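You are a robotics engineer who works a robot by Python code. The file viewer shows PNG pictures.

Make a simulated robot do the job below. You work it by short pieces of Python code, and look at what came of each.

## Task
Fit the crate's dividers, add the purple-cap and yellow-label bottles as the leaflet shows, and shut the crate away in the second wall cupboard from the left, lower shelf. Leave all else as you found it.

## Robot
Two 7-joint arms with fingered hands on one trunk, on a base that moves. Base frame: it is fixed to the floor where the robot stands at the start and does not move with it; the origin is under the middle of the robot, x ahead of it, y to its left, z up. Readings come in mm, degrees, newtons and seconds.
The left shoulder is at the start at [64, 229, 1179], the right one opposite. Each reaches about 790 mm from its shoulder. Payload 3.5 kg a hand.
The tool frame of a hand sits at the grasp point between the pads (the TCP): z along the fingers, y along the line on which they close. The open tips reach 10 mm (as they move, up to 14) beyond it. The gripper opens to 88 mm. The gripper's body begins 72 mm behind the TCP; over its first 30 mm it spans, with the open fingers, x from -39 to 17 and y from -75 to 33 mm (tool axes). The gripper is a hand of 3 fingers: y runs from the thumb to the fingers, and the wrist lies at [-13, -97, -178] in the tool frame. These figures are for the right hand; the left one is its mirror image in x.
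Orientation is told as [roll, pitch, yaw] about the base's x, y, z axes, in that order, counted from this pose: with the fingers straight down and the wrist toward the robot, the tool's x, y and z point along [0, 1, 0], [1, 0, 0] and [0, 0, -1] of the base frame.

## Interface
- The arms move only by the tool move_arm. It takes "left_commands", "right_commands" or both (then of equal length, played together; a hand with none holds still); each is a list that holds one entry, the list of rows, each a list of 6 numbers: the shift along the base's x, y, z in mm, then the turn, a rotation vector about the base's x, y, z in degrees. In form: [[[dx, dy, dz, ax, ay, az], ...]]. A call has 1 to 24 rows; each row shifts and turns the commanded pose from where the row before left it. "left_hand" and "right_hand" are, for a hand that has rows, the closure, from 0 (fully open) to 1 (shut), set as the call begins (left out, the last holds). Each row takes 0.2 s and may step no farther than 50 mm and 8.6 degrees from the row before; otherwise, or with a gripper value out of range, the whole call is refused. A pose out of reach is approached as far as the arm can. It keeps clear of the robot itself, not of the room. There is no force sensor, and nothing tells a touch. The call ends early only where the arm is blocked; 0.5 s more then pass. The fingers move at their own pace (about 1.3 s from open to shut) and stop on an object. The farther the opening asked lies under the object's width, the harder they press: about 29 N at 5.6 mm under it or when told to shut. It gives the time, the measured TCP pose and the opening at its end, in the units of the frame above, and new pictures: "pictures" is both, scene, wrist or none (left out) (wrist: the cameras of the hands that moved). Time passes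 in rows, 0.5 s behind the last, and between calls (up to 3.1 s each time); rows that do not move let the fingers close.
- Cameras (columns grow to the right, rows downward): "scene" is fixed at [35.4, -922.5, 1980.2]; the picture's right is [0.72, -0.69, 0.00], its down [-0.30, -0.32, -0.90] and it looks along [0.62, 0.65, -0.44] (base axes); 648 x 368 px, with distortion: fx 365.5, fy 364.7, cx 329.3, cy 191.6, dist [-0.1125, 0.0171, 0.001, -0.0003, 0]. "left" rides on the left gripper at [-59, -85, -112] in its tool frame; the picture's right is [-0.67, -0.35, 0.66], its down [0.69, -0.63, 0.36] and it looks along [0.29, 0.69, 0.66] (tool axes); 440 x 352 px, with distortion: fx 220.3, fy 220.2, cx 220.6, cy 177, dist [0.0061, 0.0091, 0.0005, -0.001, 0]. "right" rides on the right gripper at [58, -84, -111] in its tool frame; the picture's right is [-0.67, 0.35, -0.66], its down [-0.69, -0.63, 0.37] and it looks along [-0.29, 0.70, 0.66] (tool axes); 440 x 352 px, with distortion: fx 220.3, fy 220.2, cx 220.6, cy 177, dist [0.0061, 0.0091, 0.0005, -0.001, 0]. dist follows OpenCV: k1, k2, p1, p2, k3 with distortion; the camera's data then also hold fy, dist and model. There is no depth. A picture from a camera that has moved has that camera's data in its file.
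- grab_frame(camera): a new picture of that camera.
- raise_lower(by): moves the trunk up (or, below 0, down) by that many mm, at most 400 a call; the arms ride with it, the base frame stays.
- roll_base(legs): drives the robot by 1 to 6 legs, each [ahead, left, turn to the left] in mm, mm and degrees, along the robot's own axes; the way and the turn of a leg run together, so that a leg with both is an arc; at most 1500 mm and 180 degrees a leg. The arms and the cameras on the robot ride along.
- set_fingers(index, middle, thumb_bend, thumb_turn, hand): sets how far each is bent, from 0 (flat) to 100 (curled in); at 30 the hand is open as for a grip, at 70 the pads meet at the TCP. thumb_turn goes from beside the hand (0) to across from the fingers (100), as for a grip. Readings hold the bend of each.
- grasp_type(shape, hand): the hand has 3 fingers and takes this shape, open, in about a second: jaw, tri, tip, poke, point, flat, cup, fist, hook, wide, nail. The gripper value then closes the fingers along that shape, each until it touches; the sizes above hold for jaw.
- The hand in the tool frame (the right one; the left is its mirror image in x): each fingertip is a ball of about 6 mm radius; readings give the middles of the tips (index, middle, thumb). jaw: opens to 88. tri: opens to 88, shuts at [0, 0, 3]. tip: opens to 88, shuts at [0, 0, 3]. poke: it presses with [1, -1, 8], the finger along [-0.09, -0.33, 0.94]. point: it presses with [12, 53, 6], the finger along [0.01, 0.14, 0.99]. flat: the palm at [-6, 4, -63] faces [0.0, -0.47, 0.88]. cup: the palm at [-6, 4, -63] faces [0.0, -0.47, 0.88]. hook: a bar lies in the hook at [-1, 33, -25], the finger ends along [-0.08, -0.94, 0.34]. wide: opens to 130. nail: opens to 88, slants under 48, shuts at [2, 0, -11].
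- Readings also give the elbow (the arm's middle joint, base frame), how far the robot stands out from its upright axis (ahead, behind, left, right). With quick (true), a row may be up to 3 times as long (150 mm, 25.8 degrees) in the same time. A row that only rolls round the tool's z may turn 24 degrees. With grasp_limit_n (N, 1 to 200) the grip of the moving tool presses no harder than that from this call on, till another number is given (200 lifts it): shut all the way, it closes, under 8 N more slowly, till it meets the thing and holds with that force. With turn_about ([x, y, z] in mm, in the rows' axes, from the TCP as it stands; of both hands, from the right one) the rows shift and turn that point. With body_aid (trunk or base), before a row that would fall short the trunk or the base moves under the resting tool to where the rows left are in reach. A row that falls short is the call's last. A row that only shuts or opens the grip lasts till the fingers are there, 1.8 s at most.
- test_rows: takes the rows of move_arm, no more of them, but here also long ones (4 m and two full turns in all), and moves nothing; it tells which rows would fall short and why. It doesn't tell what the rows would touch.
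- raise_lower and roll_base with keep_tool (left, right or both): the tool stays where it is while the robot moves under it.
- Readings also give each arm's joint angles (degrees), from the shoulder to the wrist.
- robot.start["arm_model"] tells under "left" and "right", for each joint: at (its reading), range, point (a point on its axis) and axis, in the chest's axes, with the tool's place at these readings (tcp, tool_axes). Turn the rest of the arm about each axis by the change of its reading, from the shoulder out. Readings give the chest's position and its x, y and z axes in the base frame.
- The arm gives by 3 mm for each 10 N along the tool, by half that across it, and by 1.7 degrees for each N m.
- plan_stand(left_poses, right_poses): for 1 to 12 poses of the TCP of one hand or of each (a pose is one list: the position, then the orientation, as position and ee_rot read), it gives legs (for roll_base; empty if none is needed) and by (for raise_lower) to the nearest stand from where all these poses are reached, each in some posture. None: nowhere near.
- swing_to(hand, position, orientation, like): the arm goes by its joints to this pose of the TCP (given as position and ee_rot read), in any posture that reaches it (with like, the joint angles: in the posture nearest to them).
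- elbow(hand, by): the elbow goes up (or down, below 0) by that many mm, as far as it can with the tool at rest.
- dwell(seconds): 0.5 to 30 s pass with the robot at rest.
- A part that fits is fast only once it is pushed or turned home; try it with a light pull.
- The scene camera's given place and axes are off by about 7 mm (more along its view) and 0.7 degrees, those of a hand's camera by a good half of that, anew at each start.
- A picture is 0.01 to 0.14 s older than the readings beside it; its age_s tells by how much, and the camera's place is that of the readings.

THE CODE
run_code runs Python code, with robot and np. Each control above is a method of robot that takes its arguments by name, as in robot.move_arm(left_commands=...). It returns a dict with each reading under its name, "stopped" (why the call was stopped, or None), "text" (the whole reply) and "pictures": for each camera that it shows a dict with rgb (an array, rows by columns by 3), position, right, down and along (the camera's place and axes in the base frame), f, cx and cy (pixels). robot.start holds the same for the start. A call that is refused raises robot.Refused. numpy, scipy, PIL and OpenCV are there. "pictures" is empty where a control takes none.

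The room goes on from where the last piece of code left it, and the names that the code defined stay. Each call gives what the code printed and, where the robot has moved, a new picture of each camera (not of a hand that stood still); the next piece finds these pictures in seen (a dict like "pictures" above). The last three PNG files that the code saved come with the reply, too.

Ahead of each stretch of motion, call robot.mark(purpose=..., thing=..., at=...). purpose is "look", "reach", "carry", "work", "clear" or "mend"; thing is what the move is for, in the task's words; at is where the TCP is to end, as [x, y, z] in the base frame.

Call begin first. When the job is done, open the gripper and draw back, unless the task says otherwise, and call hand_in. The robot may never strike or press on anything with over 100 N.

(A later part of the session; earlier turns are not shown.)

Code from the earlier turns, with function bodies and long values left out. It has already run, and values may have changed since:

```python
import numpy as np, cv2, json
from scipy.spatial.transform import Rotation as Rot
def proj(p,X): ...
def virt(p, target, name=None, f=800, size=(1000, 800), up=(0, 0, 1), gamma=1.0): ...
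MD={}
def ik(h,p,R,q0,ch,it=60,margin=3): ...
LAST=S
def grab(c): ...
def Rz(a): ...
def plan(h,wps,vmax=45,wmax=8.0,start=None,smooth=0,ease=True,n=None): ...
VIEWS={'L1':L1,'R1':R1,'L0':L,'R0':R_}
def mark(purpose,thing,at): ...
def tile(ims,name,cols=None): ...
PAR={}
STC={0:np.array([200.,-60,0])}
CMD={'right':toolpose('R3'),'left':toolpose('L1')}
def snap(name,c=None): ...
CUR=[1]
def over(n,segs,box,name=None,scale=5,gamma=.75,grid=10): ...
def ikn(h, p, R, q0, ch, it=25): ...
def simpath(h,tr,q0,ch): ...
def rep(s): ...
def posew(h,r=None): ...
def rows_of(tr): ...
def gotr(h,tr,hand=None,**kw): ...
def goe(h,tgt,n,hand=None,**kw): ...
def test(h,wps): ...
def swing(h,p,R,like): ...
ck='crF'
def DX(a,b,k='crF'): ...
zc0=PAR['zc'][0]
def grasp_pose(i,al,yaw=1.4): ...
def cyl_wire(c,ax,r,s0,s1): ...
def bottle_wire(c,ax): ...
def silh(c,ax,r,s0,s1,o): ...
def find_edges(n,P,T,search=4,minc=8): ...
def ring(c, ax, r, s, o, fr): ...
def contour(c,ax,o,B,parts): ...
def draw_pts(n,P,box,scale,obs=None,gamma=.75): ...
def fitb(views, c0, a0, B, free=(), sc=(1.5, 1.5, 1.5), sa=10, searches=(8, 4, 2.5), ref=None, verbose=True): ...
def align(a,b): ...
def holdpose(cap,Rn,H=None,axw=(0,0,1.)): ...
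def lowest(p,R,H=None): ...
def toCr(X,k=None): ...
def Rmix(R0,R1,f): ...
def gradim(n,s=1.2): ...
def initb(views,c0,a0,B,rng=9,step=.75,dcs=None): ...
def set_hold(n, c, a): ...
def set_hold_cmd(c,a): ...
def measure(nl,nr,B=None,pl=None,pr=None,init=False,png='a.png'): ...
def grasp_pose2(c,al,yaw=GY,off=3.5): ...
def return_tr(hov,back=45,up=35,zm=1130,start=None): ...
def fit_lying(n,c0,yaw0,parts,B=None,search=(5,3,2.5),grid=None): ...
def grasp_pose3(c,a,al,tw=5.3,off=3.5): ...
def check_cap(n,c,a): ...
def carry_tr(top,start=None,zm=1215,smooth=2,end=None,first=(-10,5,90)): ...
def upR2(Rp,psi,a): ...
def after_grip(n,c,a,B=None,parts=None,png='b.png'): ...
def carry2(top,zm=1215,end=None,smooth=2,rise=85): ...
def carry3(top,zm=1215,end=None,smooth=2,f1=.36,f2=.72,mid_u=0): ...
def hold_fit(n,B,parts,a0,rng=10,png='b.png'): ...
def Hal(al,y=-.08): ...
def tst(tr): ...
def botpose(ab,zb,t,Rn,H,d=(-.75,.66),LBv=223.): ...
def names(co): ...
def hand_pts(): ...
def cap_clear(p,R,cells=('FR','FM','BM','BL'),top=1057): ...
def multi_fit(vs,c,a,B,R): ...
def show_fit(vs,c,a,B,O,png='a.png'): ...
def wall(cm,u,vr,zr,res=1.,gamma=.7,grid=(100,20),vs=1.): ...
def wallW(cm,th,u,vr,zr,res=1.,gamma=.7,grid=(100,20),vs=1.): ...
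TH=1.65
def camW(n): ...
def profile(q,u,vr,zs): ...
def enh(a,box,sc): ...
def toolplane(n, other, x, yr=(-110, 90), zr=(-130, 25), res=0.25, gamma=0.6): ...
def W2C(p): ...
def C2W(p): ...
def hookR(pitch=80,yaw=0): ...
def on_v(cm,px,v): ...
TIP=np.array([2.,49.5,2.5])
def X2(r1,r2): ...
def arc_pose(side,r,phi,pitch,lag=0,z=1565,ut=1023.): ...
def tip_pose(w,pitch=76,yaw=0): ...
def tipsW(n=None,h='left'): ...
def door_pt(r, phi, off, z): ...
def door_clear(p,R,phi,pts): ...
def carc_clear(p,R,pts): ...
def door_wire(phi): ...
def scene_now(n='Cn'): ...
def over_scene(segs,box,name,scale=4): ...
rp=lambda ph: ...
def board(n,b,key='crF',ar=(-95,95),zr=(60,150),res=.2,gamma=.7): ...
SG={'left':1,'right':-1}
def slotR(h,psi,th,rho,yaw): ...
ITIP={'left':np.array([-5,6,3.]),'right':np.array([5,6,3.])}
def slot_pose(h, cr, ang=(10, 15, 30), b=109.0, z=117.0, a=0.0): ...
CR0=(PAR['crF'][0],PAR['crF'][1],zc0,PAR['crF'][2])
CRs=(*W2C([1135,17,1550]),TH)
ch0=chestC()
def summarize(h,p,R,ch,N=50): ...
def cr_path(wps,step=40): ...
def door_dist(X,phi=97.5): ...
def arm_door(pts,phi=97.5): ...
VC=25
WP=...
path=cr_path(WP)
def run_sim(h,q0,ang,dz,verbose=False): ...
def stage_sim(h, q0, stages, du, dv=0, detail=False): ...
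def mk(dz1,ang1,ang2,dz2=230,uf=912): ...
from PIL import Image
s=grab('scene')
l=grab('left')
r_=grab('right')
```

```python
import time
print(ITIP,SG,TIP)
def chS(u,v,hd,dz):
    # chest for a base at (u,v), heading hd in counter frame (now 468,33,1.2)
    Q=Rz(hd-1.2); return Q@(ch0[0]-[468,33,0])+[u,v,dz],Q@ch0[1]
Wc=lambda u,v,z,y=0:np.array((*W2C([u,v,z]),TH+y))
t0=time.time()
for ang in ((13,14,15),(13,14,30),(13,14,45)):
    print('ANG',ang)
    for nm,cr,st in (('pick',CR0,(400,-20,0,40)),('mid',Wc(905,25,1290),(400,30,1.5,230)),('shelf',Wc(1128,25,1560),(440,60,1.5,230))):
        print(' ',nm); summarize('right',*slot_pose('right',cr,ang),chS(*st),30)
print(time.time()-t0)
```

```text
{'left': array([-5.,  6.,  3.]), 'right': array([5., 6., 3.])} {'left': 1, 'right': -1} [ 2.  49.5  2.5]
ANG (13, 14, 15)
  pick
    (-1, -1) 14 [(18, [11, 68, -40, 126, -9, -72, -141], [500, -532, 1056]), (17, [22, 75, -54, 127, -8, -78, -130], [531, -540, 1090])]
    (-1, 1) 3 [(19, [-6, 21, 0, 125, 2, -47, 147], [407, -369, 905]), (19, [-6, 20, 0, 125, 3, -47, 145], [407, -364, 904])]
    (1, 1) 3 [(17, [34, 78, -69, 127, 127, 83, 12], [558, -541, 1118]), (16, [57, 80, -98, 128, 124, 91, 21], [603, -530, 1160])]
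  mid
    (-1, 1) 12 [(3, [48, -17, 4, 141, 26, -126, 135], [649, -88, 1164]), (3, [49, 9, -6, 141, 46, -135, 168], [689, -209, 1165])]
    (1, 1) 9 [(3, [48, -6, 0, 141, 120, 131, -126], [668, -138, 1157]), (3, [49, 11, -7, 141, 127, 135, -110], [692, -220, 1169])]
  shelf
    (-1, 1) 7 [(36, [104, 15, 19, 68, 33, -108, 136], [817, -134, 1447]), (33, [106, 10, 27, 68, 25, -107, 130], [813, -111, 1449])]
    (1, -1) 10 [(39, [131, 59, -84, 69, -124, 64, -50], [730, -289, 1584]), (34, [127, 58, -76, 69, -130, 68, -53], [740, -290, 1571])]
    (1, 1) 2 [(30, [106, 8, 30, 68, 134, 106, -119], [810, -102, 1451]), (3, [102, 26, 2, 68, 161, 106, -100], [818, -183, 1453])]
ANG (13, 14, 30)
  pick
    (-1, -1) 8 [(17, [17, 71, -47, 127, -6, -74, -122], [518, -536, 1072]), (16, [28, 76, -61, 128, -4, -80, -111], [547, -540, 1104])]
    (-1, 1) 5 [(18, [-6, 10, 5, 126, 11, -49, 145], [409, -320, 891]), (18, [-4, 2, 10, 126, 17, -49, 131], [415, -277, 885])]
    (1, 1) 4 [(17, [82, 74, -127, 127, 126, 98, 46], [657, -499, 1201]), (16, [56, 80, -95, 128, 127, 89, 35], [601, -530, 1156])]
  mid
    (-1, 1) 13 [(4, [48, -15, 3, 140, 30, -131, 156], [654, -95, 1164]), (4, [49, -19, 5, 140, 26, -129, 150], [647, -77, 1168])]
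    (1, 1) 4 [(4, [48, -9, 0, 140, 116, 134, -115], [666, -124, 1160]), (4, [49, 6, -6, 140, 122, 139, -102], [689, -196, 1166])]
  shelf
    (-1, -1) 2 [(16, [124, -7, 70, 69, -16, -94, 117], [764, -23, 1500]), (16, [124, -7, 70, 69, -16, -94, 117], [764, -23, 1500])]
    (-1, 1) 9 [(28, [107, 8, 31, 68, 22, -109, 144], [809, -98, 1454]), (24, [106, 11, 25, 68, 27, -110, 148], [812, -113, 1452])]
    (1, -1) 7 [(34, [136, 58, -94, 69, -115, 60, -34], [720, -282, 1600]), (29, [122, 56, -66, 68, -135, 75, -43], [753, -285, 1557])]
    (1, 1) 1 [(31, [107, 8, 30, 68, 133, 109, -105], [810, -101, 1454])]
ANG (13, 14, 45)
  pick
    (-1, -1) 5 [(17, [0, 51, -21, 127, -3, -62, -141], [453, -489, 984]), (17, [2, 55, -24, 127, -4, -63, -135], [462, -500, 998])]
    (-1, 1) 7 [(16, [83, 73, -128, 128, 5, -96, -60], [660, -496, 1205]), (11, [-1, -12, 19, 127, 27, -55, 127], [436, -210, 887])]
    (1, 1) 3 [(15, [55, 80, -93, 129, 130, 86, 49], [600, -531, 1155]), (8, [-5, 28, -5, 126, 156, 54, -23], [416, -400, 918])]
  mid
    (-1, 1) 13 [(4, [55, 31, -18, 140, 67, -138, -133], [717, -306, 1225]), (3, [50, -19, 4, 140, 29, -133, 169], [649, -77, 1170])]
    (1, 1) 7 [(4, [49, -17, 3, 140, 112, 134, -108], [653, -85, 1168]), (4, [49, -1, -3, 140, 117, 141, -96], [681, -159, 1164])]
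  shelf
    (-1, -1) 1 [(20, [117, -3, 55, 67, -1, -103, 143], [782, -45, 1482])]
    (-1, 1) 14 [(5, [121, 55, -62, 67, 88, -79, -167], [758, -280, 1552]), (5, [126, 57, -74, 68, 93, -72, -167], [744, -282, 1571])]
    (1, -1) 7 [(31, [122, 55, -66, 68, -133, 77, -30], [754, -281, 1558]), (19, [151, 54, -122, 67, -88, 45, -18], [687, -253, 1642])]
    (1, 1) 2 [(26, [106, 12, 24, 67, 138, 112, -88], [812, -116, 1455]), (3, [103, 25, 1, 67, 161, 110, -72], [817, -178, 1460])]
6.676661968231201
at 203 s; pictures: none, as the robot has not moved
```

```python
def seq(st,dz1,uf=912,ue=1128,vc=25,z1=1020):
    # keyframes: base(u,v,hd,dz) + crate(u,v,z,yaw)
    K=[np.r_[st,dz1,CR0],np.r_[st,dz1,CR0[0]+5,CR0[1],zc0+70,CR0[3]],np.r_[st,dz1,935,-120,zc0+140,-7],np.r_[st,dz1,Wc(935,vc,z1)],np.r_[st,230,Wc(935,vc,z1+230-dz1)],
       np.r_[st,230,Wc(uf,vc,max(1290,z1+231-dz1))],np.r_[st,230,Wc(uf,vc,1572)],np.r_[st,230,Wc(ue,vc,1568)],np.r_[st,230,Wc(ue,vc,1550)]]
    out=[K[0]]
    for a,b in zip(K[:-1],K[1:]):
        n=max(1,int(np.ceil(np.linalg.norm((b-a)[4:7])/35))) if a[3]==b[3] else 1; out+=[a+(b-a)*k/n for k in range(1,n+1)]
    return out
def simseq(h,q0,S_,ang,detail=False):
    P_=lambda w:slot_pose(h,w[4:],ang,b=104,z=117,a=5)
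    q,e,pts=ik(h,*P_(S_[0]),np.array(q0,float),chS(*S_[0][:4]),it=80); Q=[];E=[];D=[];EL=[]
    for w in S_:
        q,e,pts=ikn(h,*P_(w),q,chS(*w[:4])); Q.append(q);E.append(e);D.append(arm_door(pts));EL.append(pts[3])
    Q=np.array(Q); rg=MD[h]['rng']; m=np.minimum(Q-rg[:,0],rg[:,1]-Q).min(0)
    if detail:
        for w,q,e,d,el in list(zip(S_,Q,E,D,EL))[::detail]: print(w[4:7].round(0),q.round(0),round(e),round(d),el.round(0))
    return 'err %.0f marg %.0f(j%d) q6 %.0f step %.0f door %.0f q0 %s qe %s el %s'%(max(E),m.min(),m.argmin()+1,abs(Q[:,5]).min(),abs(np.diff(Q,axis=0)).max(),min(D),Q[0].round(0).astype(int).tolist(),Q[-1].round(0).astype(int).tolist(),EL[-1].round(0).astype(int).tolist())
qA=[56,80,-95,128,127,89,35]; qA2=[10,60,-35,126,140,65,5]; qB=[-6,10,5,126,11,-49,145]; qL=[80,5,-101,88,31,-91,-107]
for st in ((390,40,1.5),(390,110,1.5),(390,110,-8),(370,110,8)):
  for dz1 in (0,):
    S_=seq(st,dz1); print(st,dz1)
    for nm,h,q in (('A','right',qA),('A2','right',qA2),('B','right',qB),('L','left',qL)): print('  ',nm,simseq(h,q,S_,(13,14,30)))
```

```text
(390, 40, 1.5) 0
   A err 124 marg 0(j1) q6 20 step 109 door 0 q0 [59, 94, -95, 128, 134, 73, 45] qe [145, 41, -128, 48, 128, -40, 159] el [677, -215, 1622]
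   A2 err 124 marg 0(j1) q6 20 step 109 door 0 q0 [1, 77, -23, 126, 146, 60, 16] qe [145, 41, -128, 48, 128, -40, 159] el [677, -215, 1622]
   B err 0 marg 5(j2) q6 55 step 15 door 91 q0 [-3, 21, 14, 126, 25, -55, 147] qe [110, 13, 24, 48, 19, -90, 143] el [757, -135, 1479]
   L err 30 marg 0(j7) q6 53 step 19 door 363 q0 [90, 8, -97, 82, 26, -80, -110] qe [138, 41, -105, 53, 94, -53, -172] el [681, 305, 1604]
(390, 110, 1.5) 0
   A err 144 marg 0(j1) q6 39 step 123 door 0 q0 [56, 100, -95, 120, 130, 59, 60] qe [142, 51, -122, 51, 125, -41, 152] el [673, -195, 1614]
   A2 err 144 marg 0(j1) q6 39 step 123 door 0 q0 [-9, 84, -15, 118, 147, 45, 32] qe [142, 51, -122, 51, 125, -41, 152] el [673, -195, 1614]
   B err 0 marg 5(j4) q6 46 step 14 door 91 q0 [-6, 33, 20, 118, 35, -46, 144] qe [108, 17, 29, 51, 23, -93, 136] el [762, -95, 1475]
   L err 30 marg 0(j7) q6 57 step 32 door 366 q0 [92, -6, -96, 63, 27, -74, -115] qe [137, 30, -99, 42, 94, -57, -172] el [694, 319, 1591]
(390, 110, -8) 0
   A err 124 marg 0(j1) q6 20 step 164 door 0 q0 [63, 88, -93, 115, 138, 54, 51] qe [129, 20, 15, 2, 26, -59, 128] el [676, -122, 1578]
   A2 err 124 marg 0(j1) q6 20 step 164 door 0 q0 [17, 75, -31, 113, 157, 42, 16] qe [129, 20, 15, 2, 26, -59, 128] el [676, -122, 1578]
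   B err 8 marg 0(j4) q6 48 step 36 door 90 q0 [7, 31, 9, 113, 34, -48, 142] qe [129, 20, 16, 2, 25, -59, 128] el [676, -122, 1578]
   L err 8 marg 0(j7) q6 68 step 41 door 362 q0 [89, 6, -95, 76, 30, -85, -109] qe [133, 44, -91, 53, 90, -68, -172] el [731, 340, 1591]
(370, 110, 8) 0
   A err 146 marg 0(j1) q6 25 step 111 door 0 q0 [52, 106, -97, 120, 126, 61, 66] qe [142, 58, -123, 54, 119, -43, 155] el [676, -201, 1610]
   A2 err 78 marg 0(j1) q6 1 step 70 door 0 q0 [-24, 87, -5, 117, 141, 46, 42] qe [-49, 147, 82, 57, 96, -46, 164] el [653, -258, 1553]
   B err 0 marg 4(j6) q6 44 step 13 door 91 q0 [-12, 33, 26, 118, 35, -44, 146] qe [107, 22, 33, 53, 20, -95, 134] el [768, -80, 1472]
   L err 55 marg 0(j7) q6 52 step 21 door 374 q0 [94, -17, -97, 46, 25, -59, -121] qe [132, 19, -90, 33, 82, -52, -172] el [665, 305, 1562]
at 203 s; pictures: none, as the robot has not moved
```

```python
S_=seq((390,40,1.5),0)
print(simseq('left',qL,S_,(13,14,30),2))
print(simseq('right',qB,S_,(13,14,30),2))
for ang in ((13,14,40),(13,14,50),(13,22,45),(18,14,40)):
    print(ang,simseq('left',qL,S_,ang))
summarize('left',*slot_pose('left',CR0,(13,14,30),b=104,a=5),chS(390,40,1.5,0),60)
```

```text
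[ 916. -236.  822.] [  90.    8.  -97.   82.   26.  -80. -110.] 0 583 [ 748.  210. 1096.]
[ 920. -236.  868.] [  95.   11.  -94.   87.   31.  -82. -113.] 0 543 [ 754.  217. 1124.]
[ 925. -207.  909.] [  97.   18.  -90.   95.   37.  -87. -114.] 0 513 [ 761.  246. 1149.]
[ 932. -149.  944.] [  98.   28.  -88.  106.   43.  -94. -112.] 0 503 [ 761.  296. 1171.]
[935. -92. 973.] [  99.   38.  -85.  116.   48.  -98. -111.] 0 504 [ 752.  345. 1191.]
[935. -35. 997.] [  99.   48.  -84.  124.   52. -101. -110.] 0 515 [ 735.  391. 1209.]
[ 934.   22. 1020.] [ 100.   59.  -82.  131.   55. -101. -111.] 0 531 [ 707.  436. 1226.]
[ 923.   22. 1270.] [ 102.   60.  -81.  133.   60. -103. -111.] 0 407 [ 702.  438. 1470.]
[ 911.   22. 1321.] [ 109.   62.  -76.  133.   70. -103. -114.] 0 397 [ 689.  440. 1500.]
[ 911.   22. 1384.] [ 115.   64.  -72.  128.   79. -101. -121.] 0 393 [ 675.  439. 1530.]
[ 911.   22. 1447.] [ 121.   65.  -68.  120.   88. -101. -129.] 0 393 [ 663.  434. 1554.]
[ 911.   22. 1509.] [ 127.   63.  -66.  111.   94. -102. -137.] 0 393 [ 655.  422. 1575.]
[ 911.   22. 1572.] [ 132.   60.  -64.   99.  100. -104. -145.] 0 393 [ 649.  403. 1596.]
[ 973.   23. 1571.] [ 127.   55.  -63.   87.   91.  -96. -156.] 0 385 [ 675.  384. 1580.]
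[1035.   25. 1570.] [ 125.   48.  -63.   73.   85.  -88. -167.] 0 377 [ 695.  356. 1569.]
[1096.   27. 1569.] [ 138.   44.  -96.   58.   94.  -61. -172.] 19 370 [ 674.  320. 1608.]
[1127.   28. 1550.] [ 138.   41. -105.   53.   94.  -53. -172.] 27 367 [ 681.  305. 1604.]
err 30 marg 0(j7) q6 53 step 19 door 363 q0 [90, 8, -97, 82, 26, -80, -110] qe [138, 41, -105, 53, 94, -53, -172] el [681, 305, 1604]
[ 916. -236.  822.] [ -3.  21.  14. 126.  25. -55. 147.] 0 409 [ 424. -318.  867.]
[ 920. -236.  868.] [  2.  23.  18. 131.  32. -67. 150.] 0 409 [ 450. -326.  869.]
[ 925. -207.  909.] [  9.  21.  18. 135.  37. -80. 152.] 0 408 [ 492. -315.  867.]
[ 932. -149.  944.] [ 19.  15.  14. 137.  38. -93. 154.] 0 407 [ 546. -277.  867.]
[935. -92. 973.] [  29.    7.   10.  137.   36. -104.  153.] 0 406 [ 590. -225.  874.]
[935. -35. 997.] [  35.   -1.    6.  136.   32. -109.  153.] 0 390 [ 616. -174.  888.]
[ 934.   22. 1020.] [  42.   -6.    1.  132.   28. -112.  154.] 0 378 [ 636. -138.  907.]
[ 923.   22. 1270.] [  45.   -9.    3.  135.   29. -120.  155.] 0 161 [ 646. -121. 1149.]
[ 911.   22. 1321.] [  57.  -13.    9.  135.   33. -134.  157.] 0 132 [ 676.  -84. 1194.]
[ 911.   22. 1384.] [  74.  -17.   18.  130.   35. -145.  158.] 0 119 [ 703.  -49. 1261.]
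[ 911.   22. 1447.] [  90.  -18.   28.  123.   31. -150.  156.] 0 119 [ 714.  -24. 1331.]
[ 911.   22. 1509.] [ 104.  -16.   35.  113.   26. -151.  154.] 0 119 [ 716.  -15. 1397.]
[ 911.   22. 1572.] [ 116.  -12.   41.  102.   22. -148.  152.] 0 119 [ 712.  -20. 1458.]
[ 973.   23. 1571.] [ 110.   -5.   36.   90.   23. -134.  151.] 0 111 [ 736.  -56. 1448.]
[1035.   25. 1570.] [ 109.    3.   31.   76.   22. -118.  148.] 0 103 [ 751.  -92. 1453.]
[1096.   27. 1569.] [ 111.   10.   26.   56.   20. -100.  145.] 0 95 [ 755. -124. 1477.]
[1127.   28. 1550.] [110.  13.  24.  48.  19. -90. 143.] 0 91 [ 757. -135. 1479.]
err 0 marg 5(j2) q6 55 step 15 door 91 q0 [-3, 21, 14, 126, 25, -55, 147] qe [110, 13, 24, 48, 19, -90, 143] el [757, -135, 1479]
(13, 14, 40) err 19 marg 0(j7) q6 61 step 19 door 359 q0 [88, 8, -94, 82, 25, -79, -104] qe [130, 38, -83, 47, 90, -63, -172] el [704, 298, 1575]
(13, 14, 50) err 5 marg 0(j7) q6 68 step 20 door 360 q0 [85, 8, -91, 82, 24, -78, -99] qe [127, 35, -73, 40, 90, -68, -170] el [712, 283, 1565]
(13, 22, 45) err 27 marg 0(j7) q6 78 step 11 door 361 q0 [89, 9, -90, 83, 36, -78, -109] qe [125, 32, -61, 38, 85, -80, -172] el [716, 276, 1559]
(18, 14, 40) err 32 marg 0(j7) q6 57 step 14 door 378 q0 [89, 11, -96, 84, 21, -72, -106] qe [126, 42, -77, 52, 85, -63, -172] el [708, 322, 1564]
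    (-1, -1) 12 [(11, [52, -2, -55, 81, -5, -70, -161], [655, 213, 934]), (5, [48, -5, -50, 81, -9, -67, -167], [637, 202, 922])]
    (-1, 1) 17 [(31, [82, 8, -88, 82, 20, -80, -120], [739, 223, 1058]), (31, [80, 8, -86, 82, 18, -80, -123], [736, 226, 1048])]
    (1, 1) 14 [(24, [58, 2, -62, 82, 140, 73, -13], [678, 223, 955]), (22, [54, -1, -58, 81, 138, 71, -17], [665, 217, 942])]
at 203 s; pictures: none, as the robot has not moved
```

```python
qL2=[54,-1,-58,81,138,71,-17]; qL3=[30,-10,-30,81,130,60,-50]; qL4=[30,-15,-20,85,-20,-60,160]
for st in ((390,40,1.5),(400,0,1.5),(400,-20,5),(400,40,-5),(405,20,-3)):
    S_=seq(st,0,ue=1122); print(st)
    for ang in ((13,14,30),(10,8,30)):
      for nm,h,q in (('B','right',qB),('L','left',qL),('L2','left',qL2),('L3','left',qL3),('L4','left',qL4)): print('  ',ang,nm,simseq(h,q,S_,ang))
```

```text
(390, 40, 1.5)
   (13, 14, 30) B err 0 marg 5(j2) q6 55 step 13 door 91 q0 [-3, 21, 14, 126, 25, -55, 147] qe [110, 12, 24, 51, 19, -92, 143] el [757, -132, 1473]
   (13, 14, 30) L err 31 marg 0(j7) q6 54 step 16 door 364 q0 [90, 8, -97, 82, 26, -80, -110] qe [138, 42, -103, 54, 94, -54, -172] el [680, 309, 1604]
   (13, 14, 30) L2 err 0 marg 11(j4) q6 71 step 15 door 366 q0 [55, -1, -58, 81, 138, 71, -16] qe [113, 8, 20, 45, 144, 89, -83] el [741, 203, 1483]
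   (13, 14, 30) L3 err 0 marg 6(j2) q6 57 step 15 door 366 q0 [37, -17, -36, 81, 131, 57, -38] qe [113, 8, 20, 45, 144, 89, -83] el [741, 203, 1483]
   (13, 14, 30) L4 err 0 marg 0(j2) q6 53 step 15 door 346 q0 [33, -21, -32, 80, -22, -53, 165] qe [113, 7, 23, 45, 13, -88, 148] el [740, 198, 1484]
   (10, 8, 30) B err 0 marg 7(j4) q6 45 step 11 door 102 q0 [-4, 16, 14, 124, 15, -45, 146] qe [105, 10, 20, 58, 17, -88, 146] el [763, -131, 1445]
   (10, 8, 30) L err 5 marg 0(j7) q6 52 step 42 door 354 q0 [87, 5, -98, 78, 20, -86, -104] qe [137, 40, -103, 53, 89, -52, -171] el [686, 301, 1599]
   (10, 8, 30) L2 err 0 marg 11(j4) q6 70 step 12 door 356 q0 [53, -3, -59, 78, 127, 70, -8] qe [107, 8, 14, 52, 144, 85, -76] el [748, 204, 1456]
   (10, 8, 30) L3 err 0 marg 6(j2) q6 52 step 12 door 356 q0 [36, -17, -38, 77, 120, 52, -24] qe [108, 7, 15, 52, 144, 85, -76] el [748, 203, 1456]
   (10, 8, 30) L4 err 2 marg 0(j2) q6 45 step 13 door 356 q0 [31, -23, -32, 77, -37, -45, 172] qe [108, 5, 20, 52, 9, -84, 150] el [745, 193, 1455]
(400, 0, 1.5)
   (13, 14, 30) B err 0 marg 1(j2) q6 58 step 13 door 85 q0 [-4, 15, 10, 131, 19, -58, 147] qe [111, 7, 24, 51, 16, -93, 147] el [762, -148, 1472]
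   (13, 14, 30) L err 27 marg 0(j7) q6 60 step 11 door 361 q0 [89, 15, -98, 92, 25, -84, -107] qe [132, 50, -91, 62, 86, -60, -172] el [692, 314, 1588]
   (13, 14, 30) L2 err 0 marg 6(j4) q6 74 step 12 door 366 q0 [50, 6, -58, 92, 138, 74, -20] qe [109, 11, 21, 54, 144, 95, -90] el [759, 180, 1467]
   (13, 14, 30) L3 err 0 marg 7(j4) q6 59 step 12 door 366 q0 [31, -12, -36, 91, 134, 59, -45] qe [109, 11, 21, 54, 144, 95, -90] el [759, 180, 1467]
   (13, 14, 30) L4 err 0 marg 2(j2) q6 54 step 12 door 308 q0 [27, -18, -32, 91, -17, -54, 157] qe [109, 9, 25, 54, 17, -95, 146] el [757, 172, 1468]
   (10, 8, 30) B err 0 marg 4(j2) q6 47 step 11 door 90 q0 [-5, 9, 9, 129, 8, -47, 146] qe [106, 6, 20, 58, 12, -88, 149] el [767, -146, 1445]
   (10, 8, 30) L err 4 marg 0(j7) q6 50 step 40 door 354 q0 [86, 12, -99, 89, 20, -91, -102] qe [138, 47, -106, 61, 88, -50, -171] el [681, 297, 1607]
   (10, 8, 30) L2 err 0 marg 5(j4) q6 72 step 11 door 356 q0 [48, 4, -59, 89, 128, 72, -12] qe [104, 10, 17, 60, 144, 90, -83] el [764, 181, 1441]
   (10, 8, 30) L3 err 0 marg 6(j4) q6 51 step 11 door 356 q0 [28, -14, -37, 88, 125, 51, -33] qe [104, 9, 17, 60, 144, 90, -83] el [764, 180, 1441]
   (10, 8, 30) L4 err 0 marg 1(j2) q6 45 step 11 door 327 q0 [24, -20, -32, 87, -31, -45, 164] qe [105, 7, 21, 60, 14, -90, 148] el [762, 171, 1441]
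(400, -20, 5)
   (13, 14, 30) B err 0 marg 0(j2) q6 59 step 12 door 84 q0 [-7, 11, 11, 134, 16, -59, 148] qe [109, 7, 26, 55, 13, -96, 148] el [772, -146, 1465]
   (13, 14, 30) L err 39 marg 0(j7) q6 53 step 14 door 365 q0 [90, 15, -99, 93, 23, -81, -108] qe [135, 47, -97, 60, 87, -53, -172] el [671, 297, 1596]
   (13, 14, 30) L2 err 0 marg 8(j4) q6 71 step 14 door 366 q0 [51, 6, -58, 92, 141, 71, -20] qe [112, 8, 26, 48, 144, 90, -91] el [743, 168, 1478]
   (13, 14, 30) L3 err 0 marg 9(j4) q6 57 step 14 door 366 q0 [31, -12, -37, 91, 138, 57, -47] qe [112, 8, 26, 48, 144, 90, -91] el [743, 168, 1478]
   (13, 14, 30) L4 err 0 marg 3(j2) q6 54 step 14 door 311 q0 [27, -17, -33, 91, -13, -54, 155] qe [111, 9, 23, 48, 19, -90, 144] el [743, 173, 1478]
   (10, 8, 30) B err 0 marg 1(j4) q6 47 step 10 door 90 q0 [-8, 6, 10, 132, 5, -47, 147] qe [105, 5, 22, 61, 10, -91, 150] el [776, -144, 1439]
   (10, 8, 30) L err 11 marg 0(j7) q6 44 step 33 door 351 q0 [87, 12, -100, 89, 18, -87, -102] qe [139, 44, -109, 58, 90, -44, -172] el [667, 278, 1607]
   (10, 8, 30) L2 err 0 marg 7(j4) q6 68 step 12 door 356 q0 [48, 4, -59, 89, 130, 68, -12] qe [107, 7, 22, 56, 145, 86, -84] el [749, 166, 1449]
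   (10, 8, 30) L3 err 0 marg 8(j4) q6 49 step 12 door 356 q0 [28, -14, -38, 88, 129, 49, -36] qe [107, 7, 22, 56, 145, 86, -84] el [749, 166, 1450]
   (10, 8, 30) L4 err 0 marg 3(j2) q6 44 step 12 door 331 q0 [24, -19, -33, 88, -27, -44, 161] qe [106, 8, 19, 55, 17, -86, 147] el [750, 172, 1449]
(400, 40, -5)
   (13, 14, 30) B err 0 marg 3(j2) q6 56 step 17 door 90 q0 [3, 20, 8, 124, 25, -56, 145] qe [114, 9, 21, 41, 20, -85, 144] el [737, -148, 1492]
   (13, 14, 30) L err 10 marg 0(j7) q6 65 step 27 door 360 q0 [88, 16, -96, 91, 28, -90, -106] qe [134, 53, -92, 64, 90, -65, -172] el [717, 333, 1594]
   (13, 14, 30) L2 err 0 marg 3(j4) q6 79 step 10 door 366 q0 [51, 6, -56, 90, 134, 79, -19] qe [105, 16, 12, 61, 143, 103, -87] el [787, 207, 1454]
   (13, 14, 30) L3 err 1 marg 0(j6) q6 61 step 12 door 366 q0 [31, -13, -34, 90, 128, 61, -41] qe [105, 16, 12, 61, 143, 103, -87] el [787, 207, 1454]
   (13, 14, 30) L4 err 0 marg 1(j2) q6 55 step 10 door 309 q0 [27, -20, -29, 89, -23, -55, 162] qe [107, 8, 28, 61, 13, -101, 147] el [777, 170, 1455]
   (10, 8, 30) B err 0 marg 6(j2) q6 46 step 14 door 94 q0 [1, 15, 7, 122, 14, -46, 144] qe [109, 7, 17, 50, 17, -81, 147] el [745, -145, 1461]
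   (10, 8, 30) L err 0 marg 0(j7) q6 80 step 9 door 356 q0 [85, 13, -97, 88, 23, -96, -100] qe [116, 50, -60, 68, 68, -80, -169] el [757, 335, 1531]
   (10, 8, 30) L2 err 0 marg 3(j4) q6 77 step 10 door 356 q0 [49, 4, -58, 87, 124, 77, -11] qe [100, 16, 8, 67, 144, 98, -80] el [791, 211, 1431]
   (10, 8, 30) L3 err 0 marg 4(j4) q6 54 step 12 door 338 q0 [29, -15, -35, 86, 117, 54, -29] qe [104, 4, 27, 67, 129, 94, -90] el [777, 159, 1431]
   (10, 8, 30) L4 err 0 marg 0(j2) q6 46 step 9 door 326 q0 [24, -22, -28, 86, -39, -46, 169] qe [103, 7, 23, 67, 10, -95, 149] el [781, 169, 1430]
(405, 20, -3)
   (13, 14, 30) B err 0 marg 0(j2) q6 57 step 15 door 85 q0 [0, 17, 8, 127, 22, -57, 146] qe [113, 7, 22, 47, 18, -89, 146] el [750, -150, 1481]
   (13, 14, 30) L err 13 marg 0(j7) q6 63 step 22 door 358 q0 [88, 17, -97, 94, 27, -90, -106] qe [134, 53, -94, 65, 90, -63, -172] el [709, 326, 1595]
   (13, 14, 30) L2 err 0 marg 3(j4) q6 78 step 10 door 366 q0 [49, 7, -57, 93, 135, 78, -20] qe [105, 15, 14, 62, 143, 103, -89] el [785, 196, 1453]
   (13, 14, 30) L3 err 0 marg 1(j6) q6 61 step 11 door 366 q0 [30, -12, -35, 92, 130, 61, -44] qe [105, 15, 14, 62, 143, 103, -89] el [785, 195, 1453]
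   (13, 14, 30) L4 err 0 marg 0(j2) q6 56 step 10 door 299 q0 [25, -18, -30, 92, -20, -56, 159] qe [107, 8, 28, 62, 15, -101, 146] el [778, 164, 1455]
   (10, 8, 30) B err 0 marg 4(j2) q6 47 step 12 door 90 q0 [-1, 12, 7, 125, 11, -47, 145] qe [108, 5, 19, 54, 15, -85, 149] el [756, -147, 1452]
   (10, 8, 30) L err 0 marg 0(j7) q6 75 step 10 door 356 q0 [85, 14, -98, 91, 23, -96, -100] qe [120, 52, -67, 68, 72, -75, -169] el [742, 333, 1546]
   (10, 8, 30) L2 err 0 marg 2(j4) q6 76 step 10 door 356 q0 [48, 5, -58, 90, 125, 76, -12] qe [100, 14, 11, 67, 144, 98, -82] el [789, 199, 1429]
   (10, 8, 30) L3 err 0 marg 0(j6) q6 53 step 16 door 329 q0 [27, -14, -36, 89, 120, 53, -32] qe [104, 4, 29, 67, 130, 94, -92] el [776, 148, 1431]
   (10, 8, 30) L4 err 0 marg 0(j2) q6 47 step 9 door 317 q0 [23, -20, -30, 89, -35, -47, 166] qe [103, 7, 23, 67, 12, -96, 148] el [782, 164, 1429]
at 203 s; pictures: none, as the robot has not moved
```

```python
CAMo=np.array([-59,-85,-112.]); CAMd=np.array([.29,.69,.66])
qn=LAST['left_joint angles']; print(CMD['left'][0])
for p,pit,yw in (((850,-40,1700),55,-20),((850,-40,1700),65,-20),((840,-30,1740),62,-22),((860,-20,1720),58,-25)):
    R=hookR(pit,yw); tr=plan('left',[(np.array(p,float),R)],start=CMD['left'])
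    s=simpath('left',tr,qn,ch0); print(p,pit,yw,'cam',(p+R@CAMo).round(0),(R@CAMd).round(2),rep(s)); print('   ',tst(tr))
r=robot.test_rows(left_commands=[rows_of(tr)]); print(r.keys()); print(r['text'])
```

```text
[ 805.53574131 -152.84169228 1566.91869993]
(850, -40, 1700) 55 -20 cam [ 742.   58. 1657.] [ 0.8  -0.57  0.14] err 0 marg 16(j1) q6min 58 step 12 trav 181 q0 [129, 26, -54, 97, 17, -58, -63] qe [154, 32, -57, 67, 68, -85, -94] elb [686, 235, 1438]
    every row is in reach
(850, -40, 1700) 65 -20 cam [ 751.   55. 1634.] [ 0.77 -0.56  0.31] err 0 marg 20(j1) q6min 58 step 9 trav 142 q0 [129, 26, -54, 97, 17, -58, -63] qe [150, 33, -58, 73, 54, -81, -88] elb [704, 242, 1427]
    every row is in reach
(840, -30, 1740) 62 -22 cam [ 741.   70. 1681.] [ 0.76 -0.59  0.26] err 0 marg 15(j1) q6min 58 step 12 trav 175 q0 [129, 26, -54, 97, 17, -58, -63] qe [155, 32, -57, 63, 62, -75, -98] elb [679, 235, 1442]
    every row is in reach
(860, -20, 1720) 58 -25 cam [ 763.   86. 1670.] [ 0.74 -0.64  0.19] err 0 marg 17(j1) q6min 58 step 13 trav 174 q0 [129, 26, -54, 97, 17, -58, -63] qe [153, 37, -59, 67, 67, -73, -99] elb [687, 260, 1438]
    every row is in reach
dict_keys(['stopped', 'text', 'every row is in reach', 'left fingertips at the last pose, as now bent (base frame)', 'pictures'])
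every row is in reach
left fingertips at the last pose, as now bent (base frame): [[813.0, -391.0, 1696.0], [804.0, -402.0, 1696.0], [752.0, -333.0, 1747.0]]
at 203 s; pictures: scene
```

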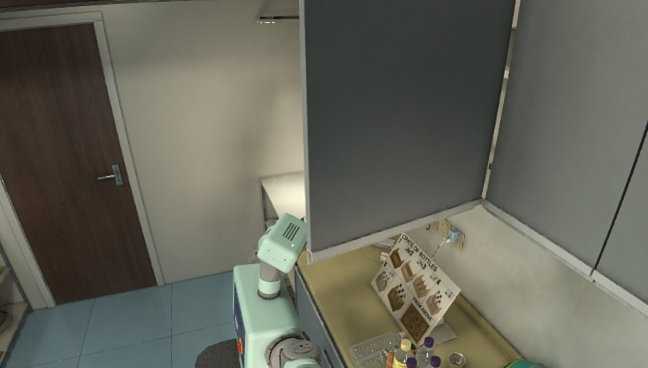

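```python
l=grab('left')
def fake(h,p,R,base):
    A={'left':([-59,-85,-112.],[-.67,-.35,.66],[.69,-.63,.36],[.29,.69,.66]),'right':([58,-84,-111.],[-.67,.35,-.66],[-.69,-.63,.37],[-.29,.70,.66])}[h]
    q=dict(base); q.update(position=np.array(p)+R@A[0],right=R@A[1],down=R@A[2],along=R@A[3]); return q
def cupb():
    c=lambda u,v,z:W2C([u,v,z]); L_=[]
    for z in (1550,1859):
        L_+=[(c(1034,-202,z),c(1034,235,z)),(c(1359,-202,z),c(1359,235,z)),(c(1034,-202,z),c(1359,-202,z)),(c(1034,235,z),c(1359,235,z))]
    for u in (1034,1359):
        for v in (-202,235): L_+=[(c(u,v,1550),c(u,v,1859))]
    return L_
ims=[]
for p,pit,yw in (((850,-40,1720),62,-20),((850,-40,1720),62,-5),((850,-80,1720),70,-15),((850,0,1730),70,-30)):
    R=hookR(pit,yw); c=fake('left',p,R,l); im=l['rgb'].copy()
    for a,b in cupb():
        for u,v in proj(c,a+(b-a)*np.linspace(0,1,40)[:,None]): cv2.circle(im,(int(u),int(v)),1,(255,0,0) if a[2]>1600 or b[2]>1600 else (0,255,0),-1)
    ims.append(im); print(c['position'].round(0))
tile(ims,'a.png',2)
```

```text
[ 747.   56. 1661.]
[ 726.   26. 1661.]
[ 749.    5. 1644.]
[ 774.  108. 1654.]
at 203 s; pictures: a.png
```

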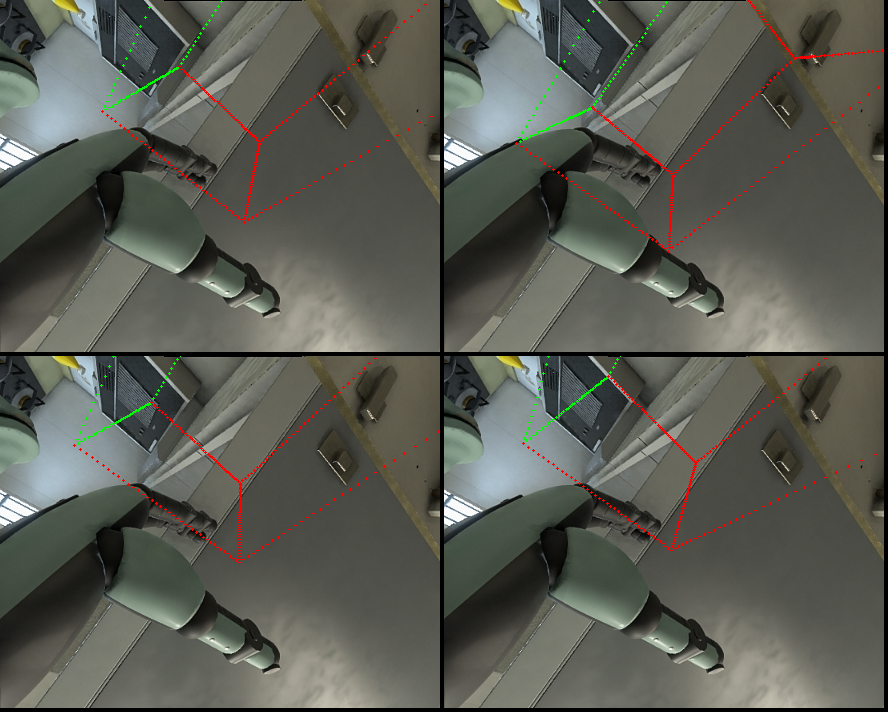

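```python
p=np.array([850,-35,1715.]); R=hookR(58,-4)
tr=plan('left',[(p,R)],start=CMD['left'],smooth=1); print(tst(tr),len(tr))
mark('look','second wall cupboard, lower shelf',p)
gotr('left',tr)
snap('L59')
v=virt(camW('L59'),[1250,20,1640],'a.png',f=600,size=(1200,900),gamma=.75)
```

```text
every row is in reach 10
t 204.8 stopped None
left C [ 849.4  -37.9 1716. ] gap 87.8 z [ 0.531 -0.026  0.847] y [ 0.846 -0.033 -0.531] q [158.3, 22.6, -58.4, 53.2, 61.3, -94.8, -94.5] elbow [ 665.   182.5 1439.1]
  read-cmd [-1.  -3.9  1. ] [ 0.26  0.09 -0.09]
at 205 s; pictures: scene, left, a.png
```

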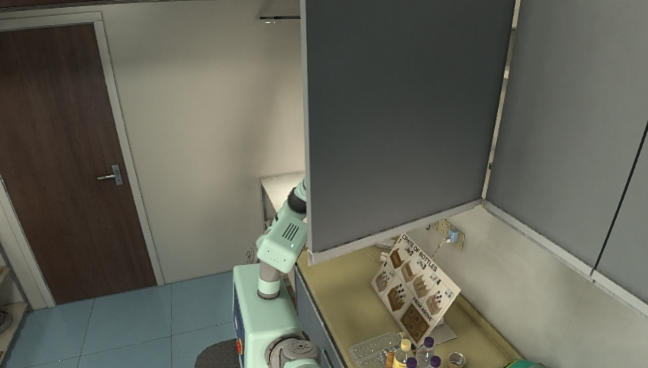

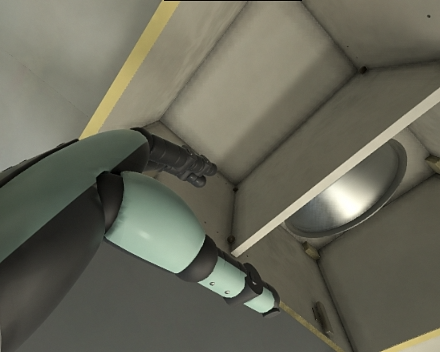

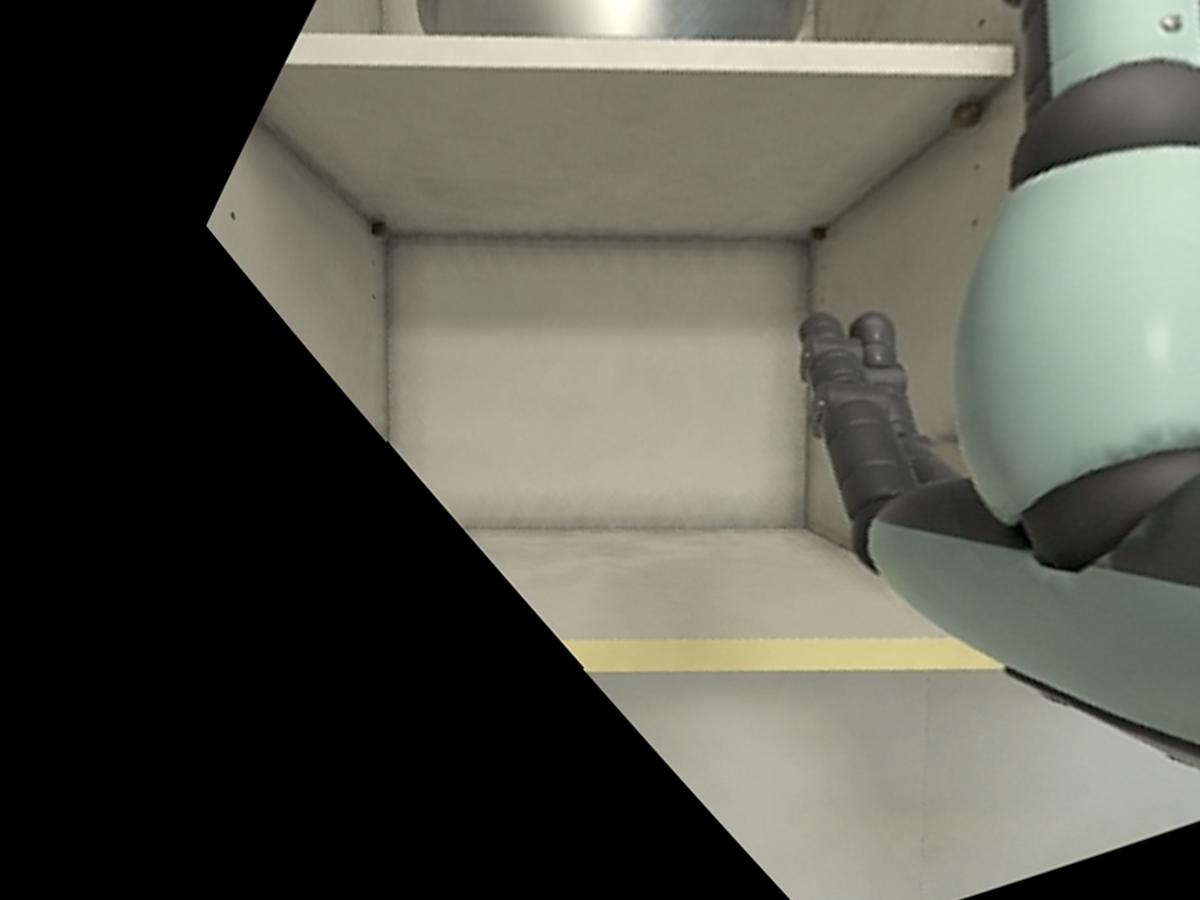

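```python
c=camW('L59'); print(c['position'].round(1))
tile([wall(c,1034,(-260,280),(1480,1950),res=.7),wall(c,1359,(-260,280),(1480,1950),res=.7)],'a.png')
over('L59',cupb(),(0,0,440,352),'b.png',scale=3,grid=0)
print([k for k in VIEWS if k.startswith('L5')])
for n in ('L55','L56','L57','L58'):
    if n in VIEWS: print(n,camW(n)['position'].round(0),camW(n)['along'].round(2))
```

```text
[ 728.2   32.1 1668.4]
['L5', 'L50', 'L51', 'L52', 'L53', 'L54', 'L55', 'L56', 'L57', 'L58', 'L59']
L55 [ 844.  112. 1489.] [ 0.83 -0.29  0.47]
L56 [ 693.    9. 1478.] [0.84 0.04 0.54]
L57 [ 702.   35. 1404.] [ 0.84 -0.08  0.53]
L58 [ 797.  -25. 1489.] [ 0.17 -0.89  0.42]
at 205 s; pictures: a.png, b.png
```

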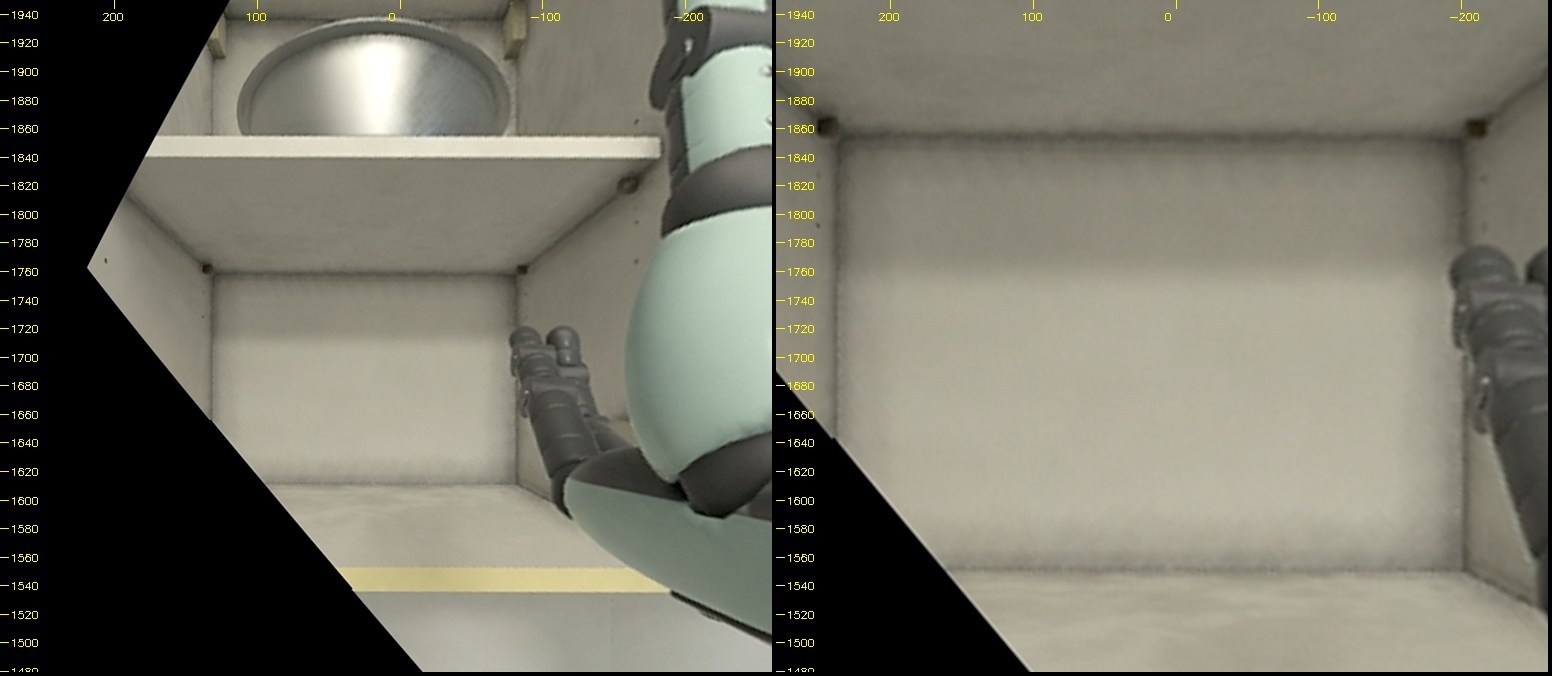

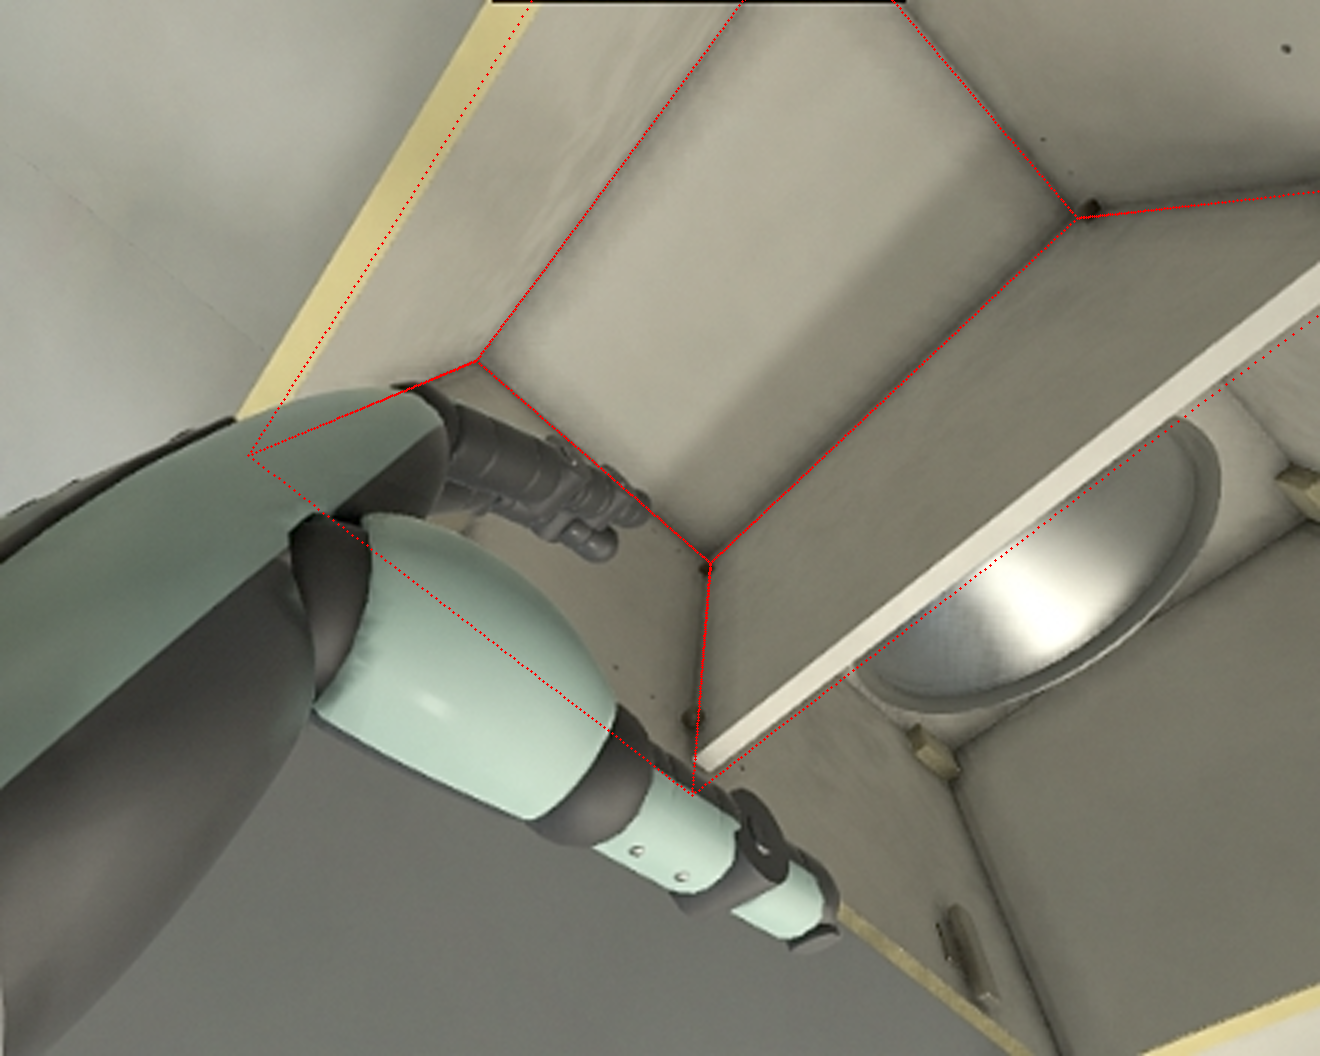

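```python
def seq2(st,st2,dz1=0,uf=915,ue=1130,vc=25,z1=1020):
    d=np.array(st2[:2])-st[:2]; v0=vc-d[1]+d[0]*np.radians(TH)
    K=[np.r_[st,dz1,CR0],np.r_[st,dz1,CR0[0]+3,CR0[1],zc0+70,CR0[3]],np.r_[st,dz1,925,-120,zc0+140,-7],np.r_[st,dz1,Wc(uf,v0,z1)],np.r_[st,230,Wc(uf,v0,z1+230-dz1)],
       np.r_[st,230,Wc(uf,v0,1576)],np.r_[st2,230,Wc(uf+d[0],vc,1576)],np.r_[st2,230,Wc(ue,vc,1570)],np.r_[st2,230,Wc(ue,vc,1545)]]
    out=[K[0]]
    for a,b in zip(K[:-1],K[1:]):
        n=max(1,int(np.ceil(np.linalg.norm((b-a)[4:7])/35))) if np.allclose(a[:4],b[:4]) else 1; out+=[a+(b-a)*k/n for k in range(1,n+1)]
    return out
for st,st2 in (((330,0,1.2),(460,10,1.2)),((320,30,1.2),(460,35,1.2)),((320,30,-4),(460,35,-4)),((310,0,-4),(460,35,-4)),((300,-20,-2),(465,20,-2))):
    S_=seq2(st,st2); print(st,st2)
    for ang in ((13,14,20),(13,10,25)): print('  R',ang,simseq('right',qB,S_,ang))
    for ang in ((13,14,30),(12,10,33)): print('  L',ang,simseq('left',qL,S_,ang))
```

```text
(330, 0, 1.2) (460, 10, 1.2)
  R (13, 14, 20) err 0 marg 17(j4) q6 56 step 9 door 78 q0 [8, 19, 8, 118, 15, -56, 142] qe [103, 7, 17, 72, 28, -110, 146] el [831, -147, 1432]
  R (13, 10, 25) err 0 marg 16(j2) q6 49 step 8 door 85 q0 [8, 16, 8, 116, 12, -49, 143] qe [101, 4, 19, 75, 23, -106, 147] el [829, -138, 1417]
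  L (13, 14, 30) err 4 marg 0(j7) q6 67 step 7 door 362 q0 [92, 14, -100, 77, 21, -67, -112] qe [130, 55, -80, 74, 88, -72, -170] el [746, 350, 1582]
  L (12, 10, 33) err 0 marg 6(j7) q6 69 step 7 door 361 q0 [89, 12, -100, 75, 16, -69, -106] qe [128, 56, -79, 77, 82, -71, -162] el [749, 355, 1576]
(320, 30, 1.2) (460, 35, 1.2)
  R (13, 14, 20) err 0 marg 20(j4) q6 53 step 8 door 86 q0 [9, 24, 10, 114, 19, -53, 141] qe [102, 9, 18, 74, 31, -112, 145] el [834, -136, 1429]
  R (13, 10, 25) err 0 marg 19(j7) q6 47 step 7 door 89 q0 [8, 21, 10, 113, 16, -47, 143] qe [100, 7, 20, 77, 26, -108, 146] el [833, -126, 1415]
  L (13, 14, 30) err 0 marg 0(j7) q6 63 step 8 door 365 q0 [92, 7, -100, 67, 22, -63, -115] qe [130, 51, -79, 72, 87, -74, -168] el [754, 357, 1582]
  L (12, 10, 33) err 0 marg 8(j7) q6 65 step 8 door 361 q0 [90, 6, -99, 66, 17, -65, -108] qe [127, 52, -77, 76, 80, -74, -160] el [758, 362, 1575]
(320, 30, -4) (460, 35, -4)
  R (13, 14, 20) err 0 marg 19(j7) q6 53 step 8 door 77 q0 [15, 22, 4, 110, 18, -53, 140] qe [105, 7, 15, 67, 31, -105, 144] el [813, -152, 1440]
  R (13, 10, 25) err 0 marg 18(j7) q6 46 step 8 door 84 q0 [14, 19, 5, 109, 15, -46, 142] qe [102, 4, 17, 70, 27, -101, 147] el [813, -144, 1424]
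  L (13, 14, 30) err 0 marg 4(j7) q6 69 step 7 door 365 q0 [91, 15, -99, 75, 23, -69, -112] qe [129, 59, -78, 79, 87, -79, -165] el [770, 368, 1578]
  L (12, 10, 33) err 0 marg 11(j7) q6 71 step 7 door 361 q0 [89, 13, -99, 73, 18, -71, -105] qe [126, 59, -76, 82, 81, -79, -157] el [775, 372, 1569]
(310, 0, -4) (460, 35, -4)
  R (13, 14, 20) err 0 marg 20(j7) q6 55 step 10 door 77 q0 [17, 17, 2, 110, 14, -55, 141] qe [104, 7, 15, 67, 31, -105, 145] el [813, -153, 1440]
  R (13, 10, 25) err 0 marg 19(j7) q6 48 step 10 door 83 q0 [16, 15, 3, 108, 10, -48, 142] qe [102, 5, 17, 70, 27, -101, 147] el [814, -145, 1424]
  L (13, 14, 30) err 0 marg 4(j7) q6 67 step 8 door 362 q0 [91, 20, -101, 79, 21, -67, -111] qe [131, 59, -82, 79, 88, -77, -164] el [765, 368, 1585]
  L (12, 10, 33) err 0 marg 11(j7) q6 70 step 8 door 359 q0 [89, 19, -100, 77, 17, -70, -104] qe [128, 60, -80, 82, 81, -76, -157] el [769, 372, 1577]
(300, -20, -2) (465, 20, -2)
  R (13, 14, 20) err 0 marg 21(j7) q6 56 step 8 door 76 q0 [17, 15, 3, 110, 11, -56, 142] qe [104, 6, 16, 70, 29, -108, 146] el [825, -152, 1435]
  R (13, 10, 25) err 0 marg 19(j7) q6 49 step 7 door 81 q0 [16, 12, 4, 109, 7, -49, 143] qe [102, 3, 18, 73, 25, -104, 148] el [824, -142, 1420]
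  L (13, 14, 30) err 0 marg 2(j7) q6 63 step 7 door 358 q0 [91, 20, -101, 77, 19, -63, -111] qe [133, 59, -86, 79, 89, -72, -166] el [752, 361, 1592]
  L (12, 10, 33) err 0 marg 10(j7) q6 66 step 7 door 354 q0 [89, 19, -101, 76, 14, -66, -105] qe [131, 60, -84, 82, 83, -72, -158] el [756, 366, 1586]
at 205 s; pictures: none, as the robot has not moved
```

```python
def remap(pR,stand,now):
    a=chS(*stand); b=chS(*now); M=b[1]@np.linalg.inv(a[1]); M=Rot.from_matrix(M).as_matrix(); return M@(pR[0]-a[0])+b[0],M@pR[1]
def keys2(st,st2,dz1=0,uf=915,ue=1130,vc=25,z1=1020):
    d=np.array(st2[:2])-st[:2]; v0=vc-d[1]+d[0]*np.radians(TH)
    return [np.r_[st,dz1,CR0],np.r_[st,dz1,CR0[0]+3,CR0[1],zc0+70,CR0[3]],np.r_[st,dz1,925,-120,zc0+140,-7],np.r_[st,dz1,Wc(uf,v0,z1)],
       np.r_[st,230,Wc(uf,v0,1400)],np.r_[st,230,Wc(uf,v0,1576)],np.r_[st2,230,Wc((ue+uf+d[0])/2,vc,1572)],np.r_[st2,230,Wc(ue,vc,1570)],np.r_[st2,230,Wc(ue,vc,1540)]]
NOW=(468,33,1.2,0)
def testseq(hs,K,angs,pre=None):
    a={}
    for h in hs:
        tr=[CMD[h]]+(pre[h] if pre else [])+[remap(slot_pose(h,w[4:],angs[h],b=104,z=117,a=5),w[:4],NOW) for w in K]; a[h+'_commands']=[rows_of(tr)]
    return robot.test_rows(**a)['text'].split('fingertips')[0][:420]
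K_=keys2((320,20,-3),(462,30,-3))
for ang in ((13,14,30),(12,10,33),(12,10,25),(13,18,25),(13,14,20),(15,20,20)):
    print(ang,testseq(['left'],K_,{'left':ang}))
```

```text
(13, 14, 30) every row is in reach
left 
(12, 10, 33) every row is in reach
left 
(12, 10, 25) every row is in reach
left 
(13, 18, 25) left hand would fall short: row 8 (row 8: joint 7 at its end (1 is at the shoulder); short by 23.0 mm and 0.0 degrees; another posture of the arm reaches the last pose; with body_aid the robot looks for a place from which the rows are in reach)
left 
(13, 14, 20) left hand would fall short: row 8, 9 (row 8: joint 7 at its end (1 is at the shoulder); short by 36.0 mm and 0.0 degrees; another posture of the arm reaches the last pose; with body_aid the robot looks for a place from which the rows are in reach)
left 
(15, 20, 20) left hand would fall short: row 7, 8, 9 (row 7: joint 7 at its end (1 is at the shoulder); short by 31.0 mm and 0.0 degrees; another posture of the arm reaches the last pose; with body_aid the robot looks for a place from which the rows are in reach)
left
at 205 s; pictures: scene
```

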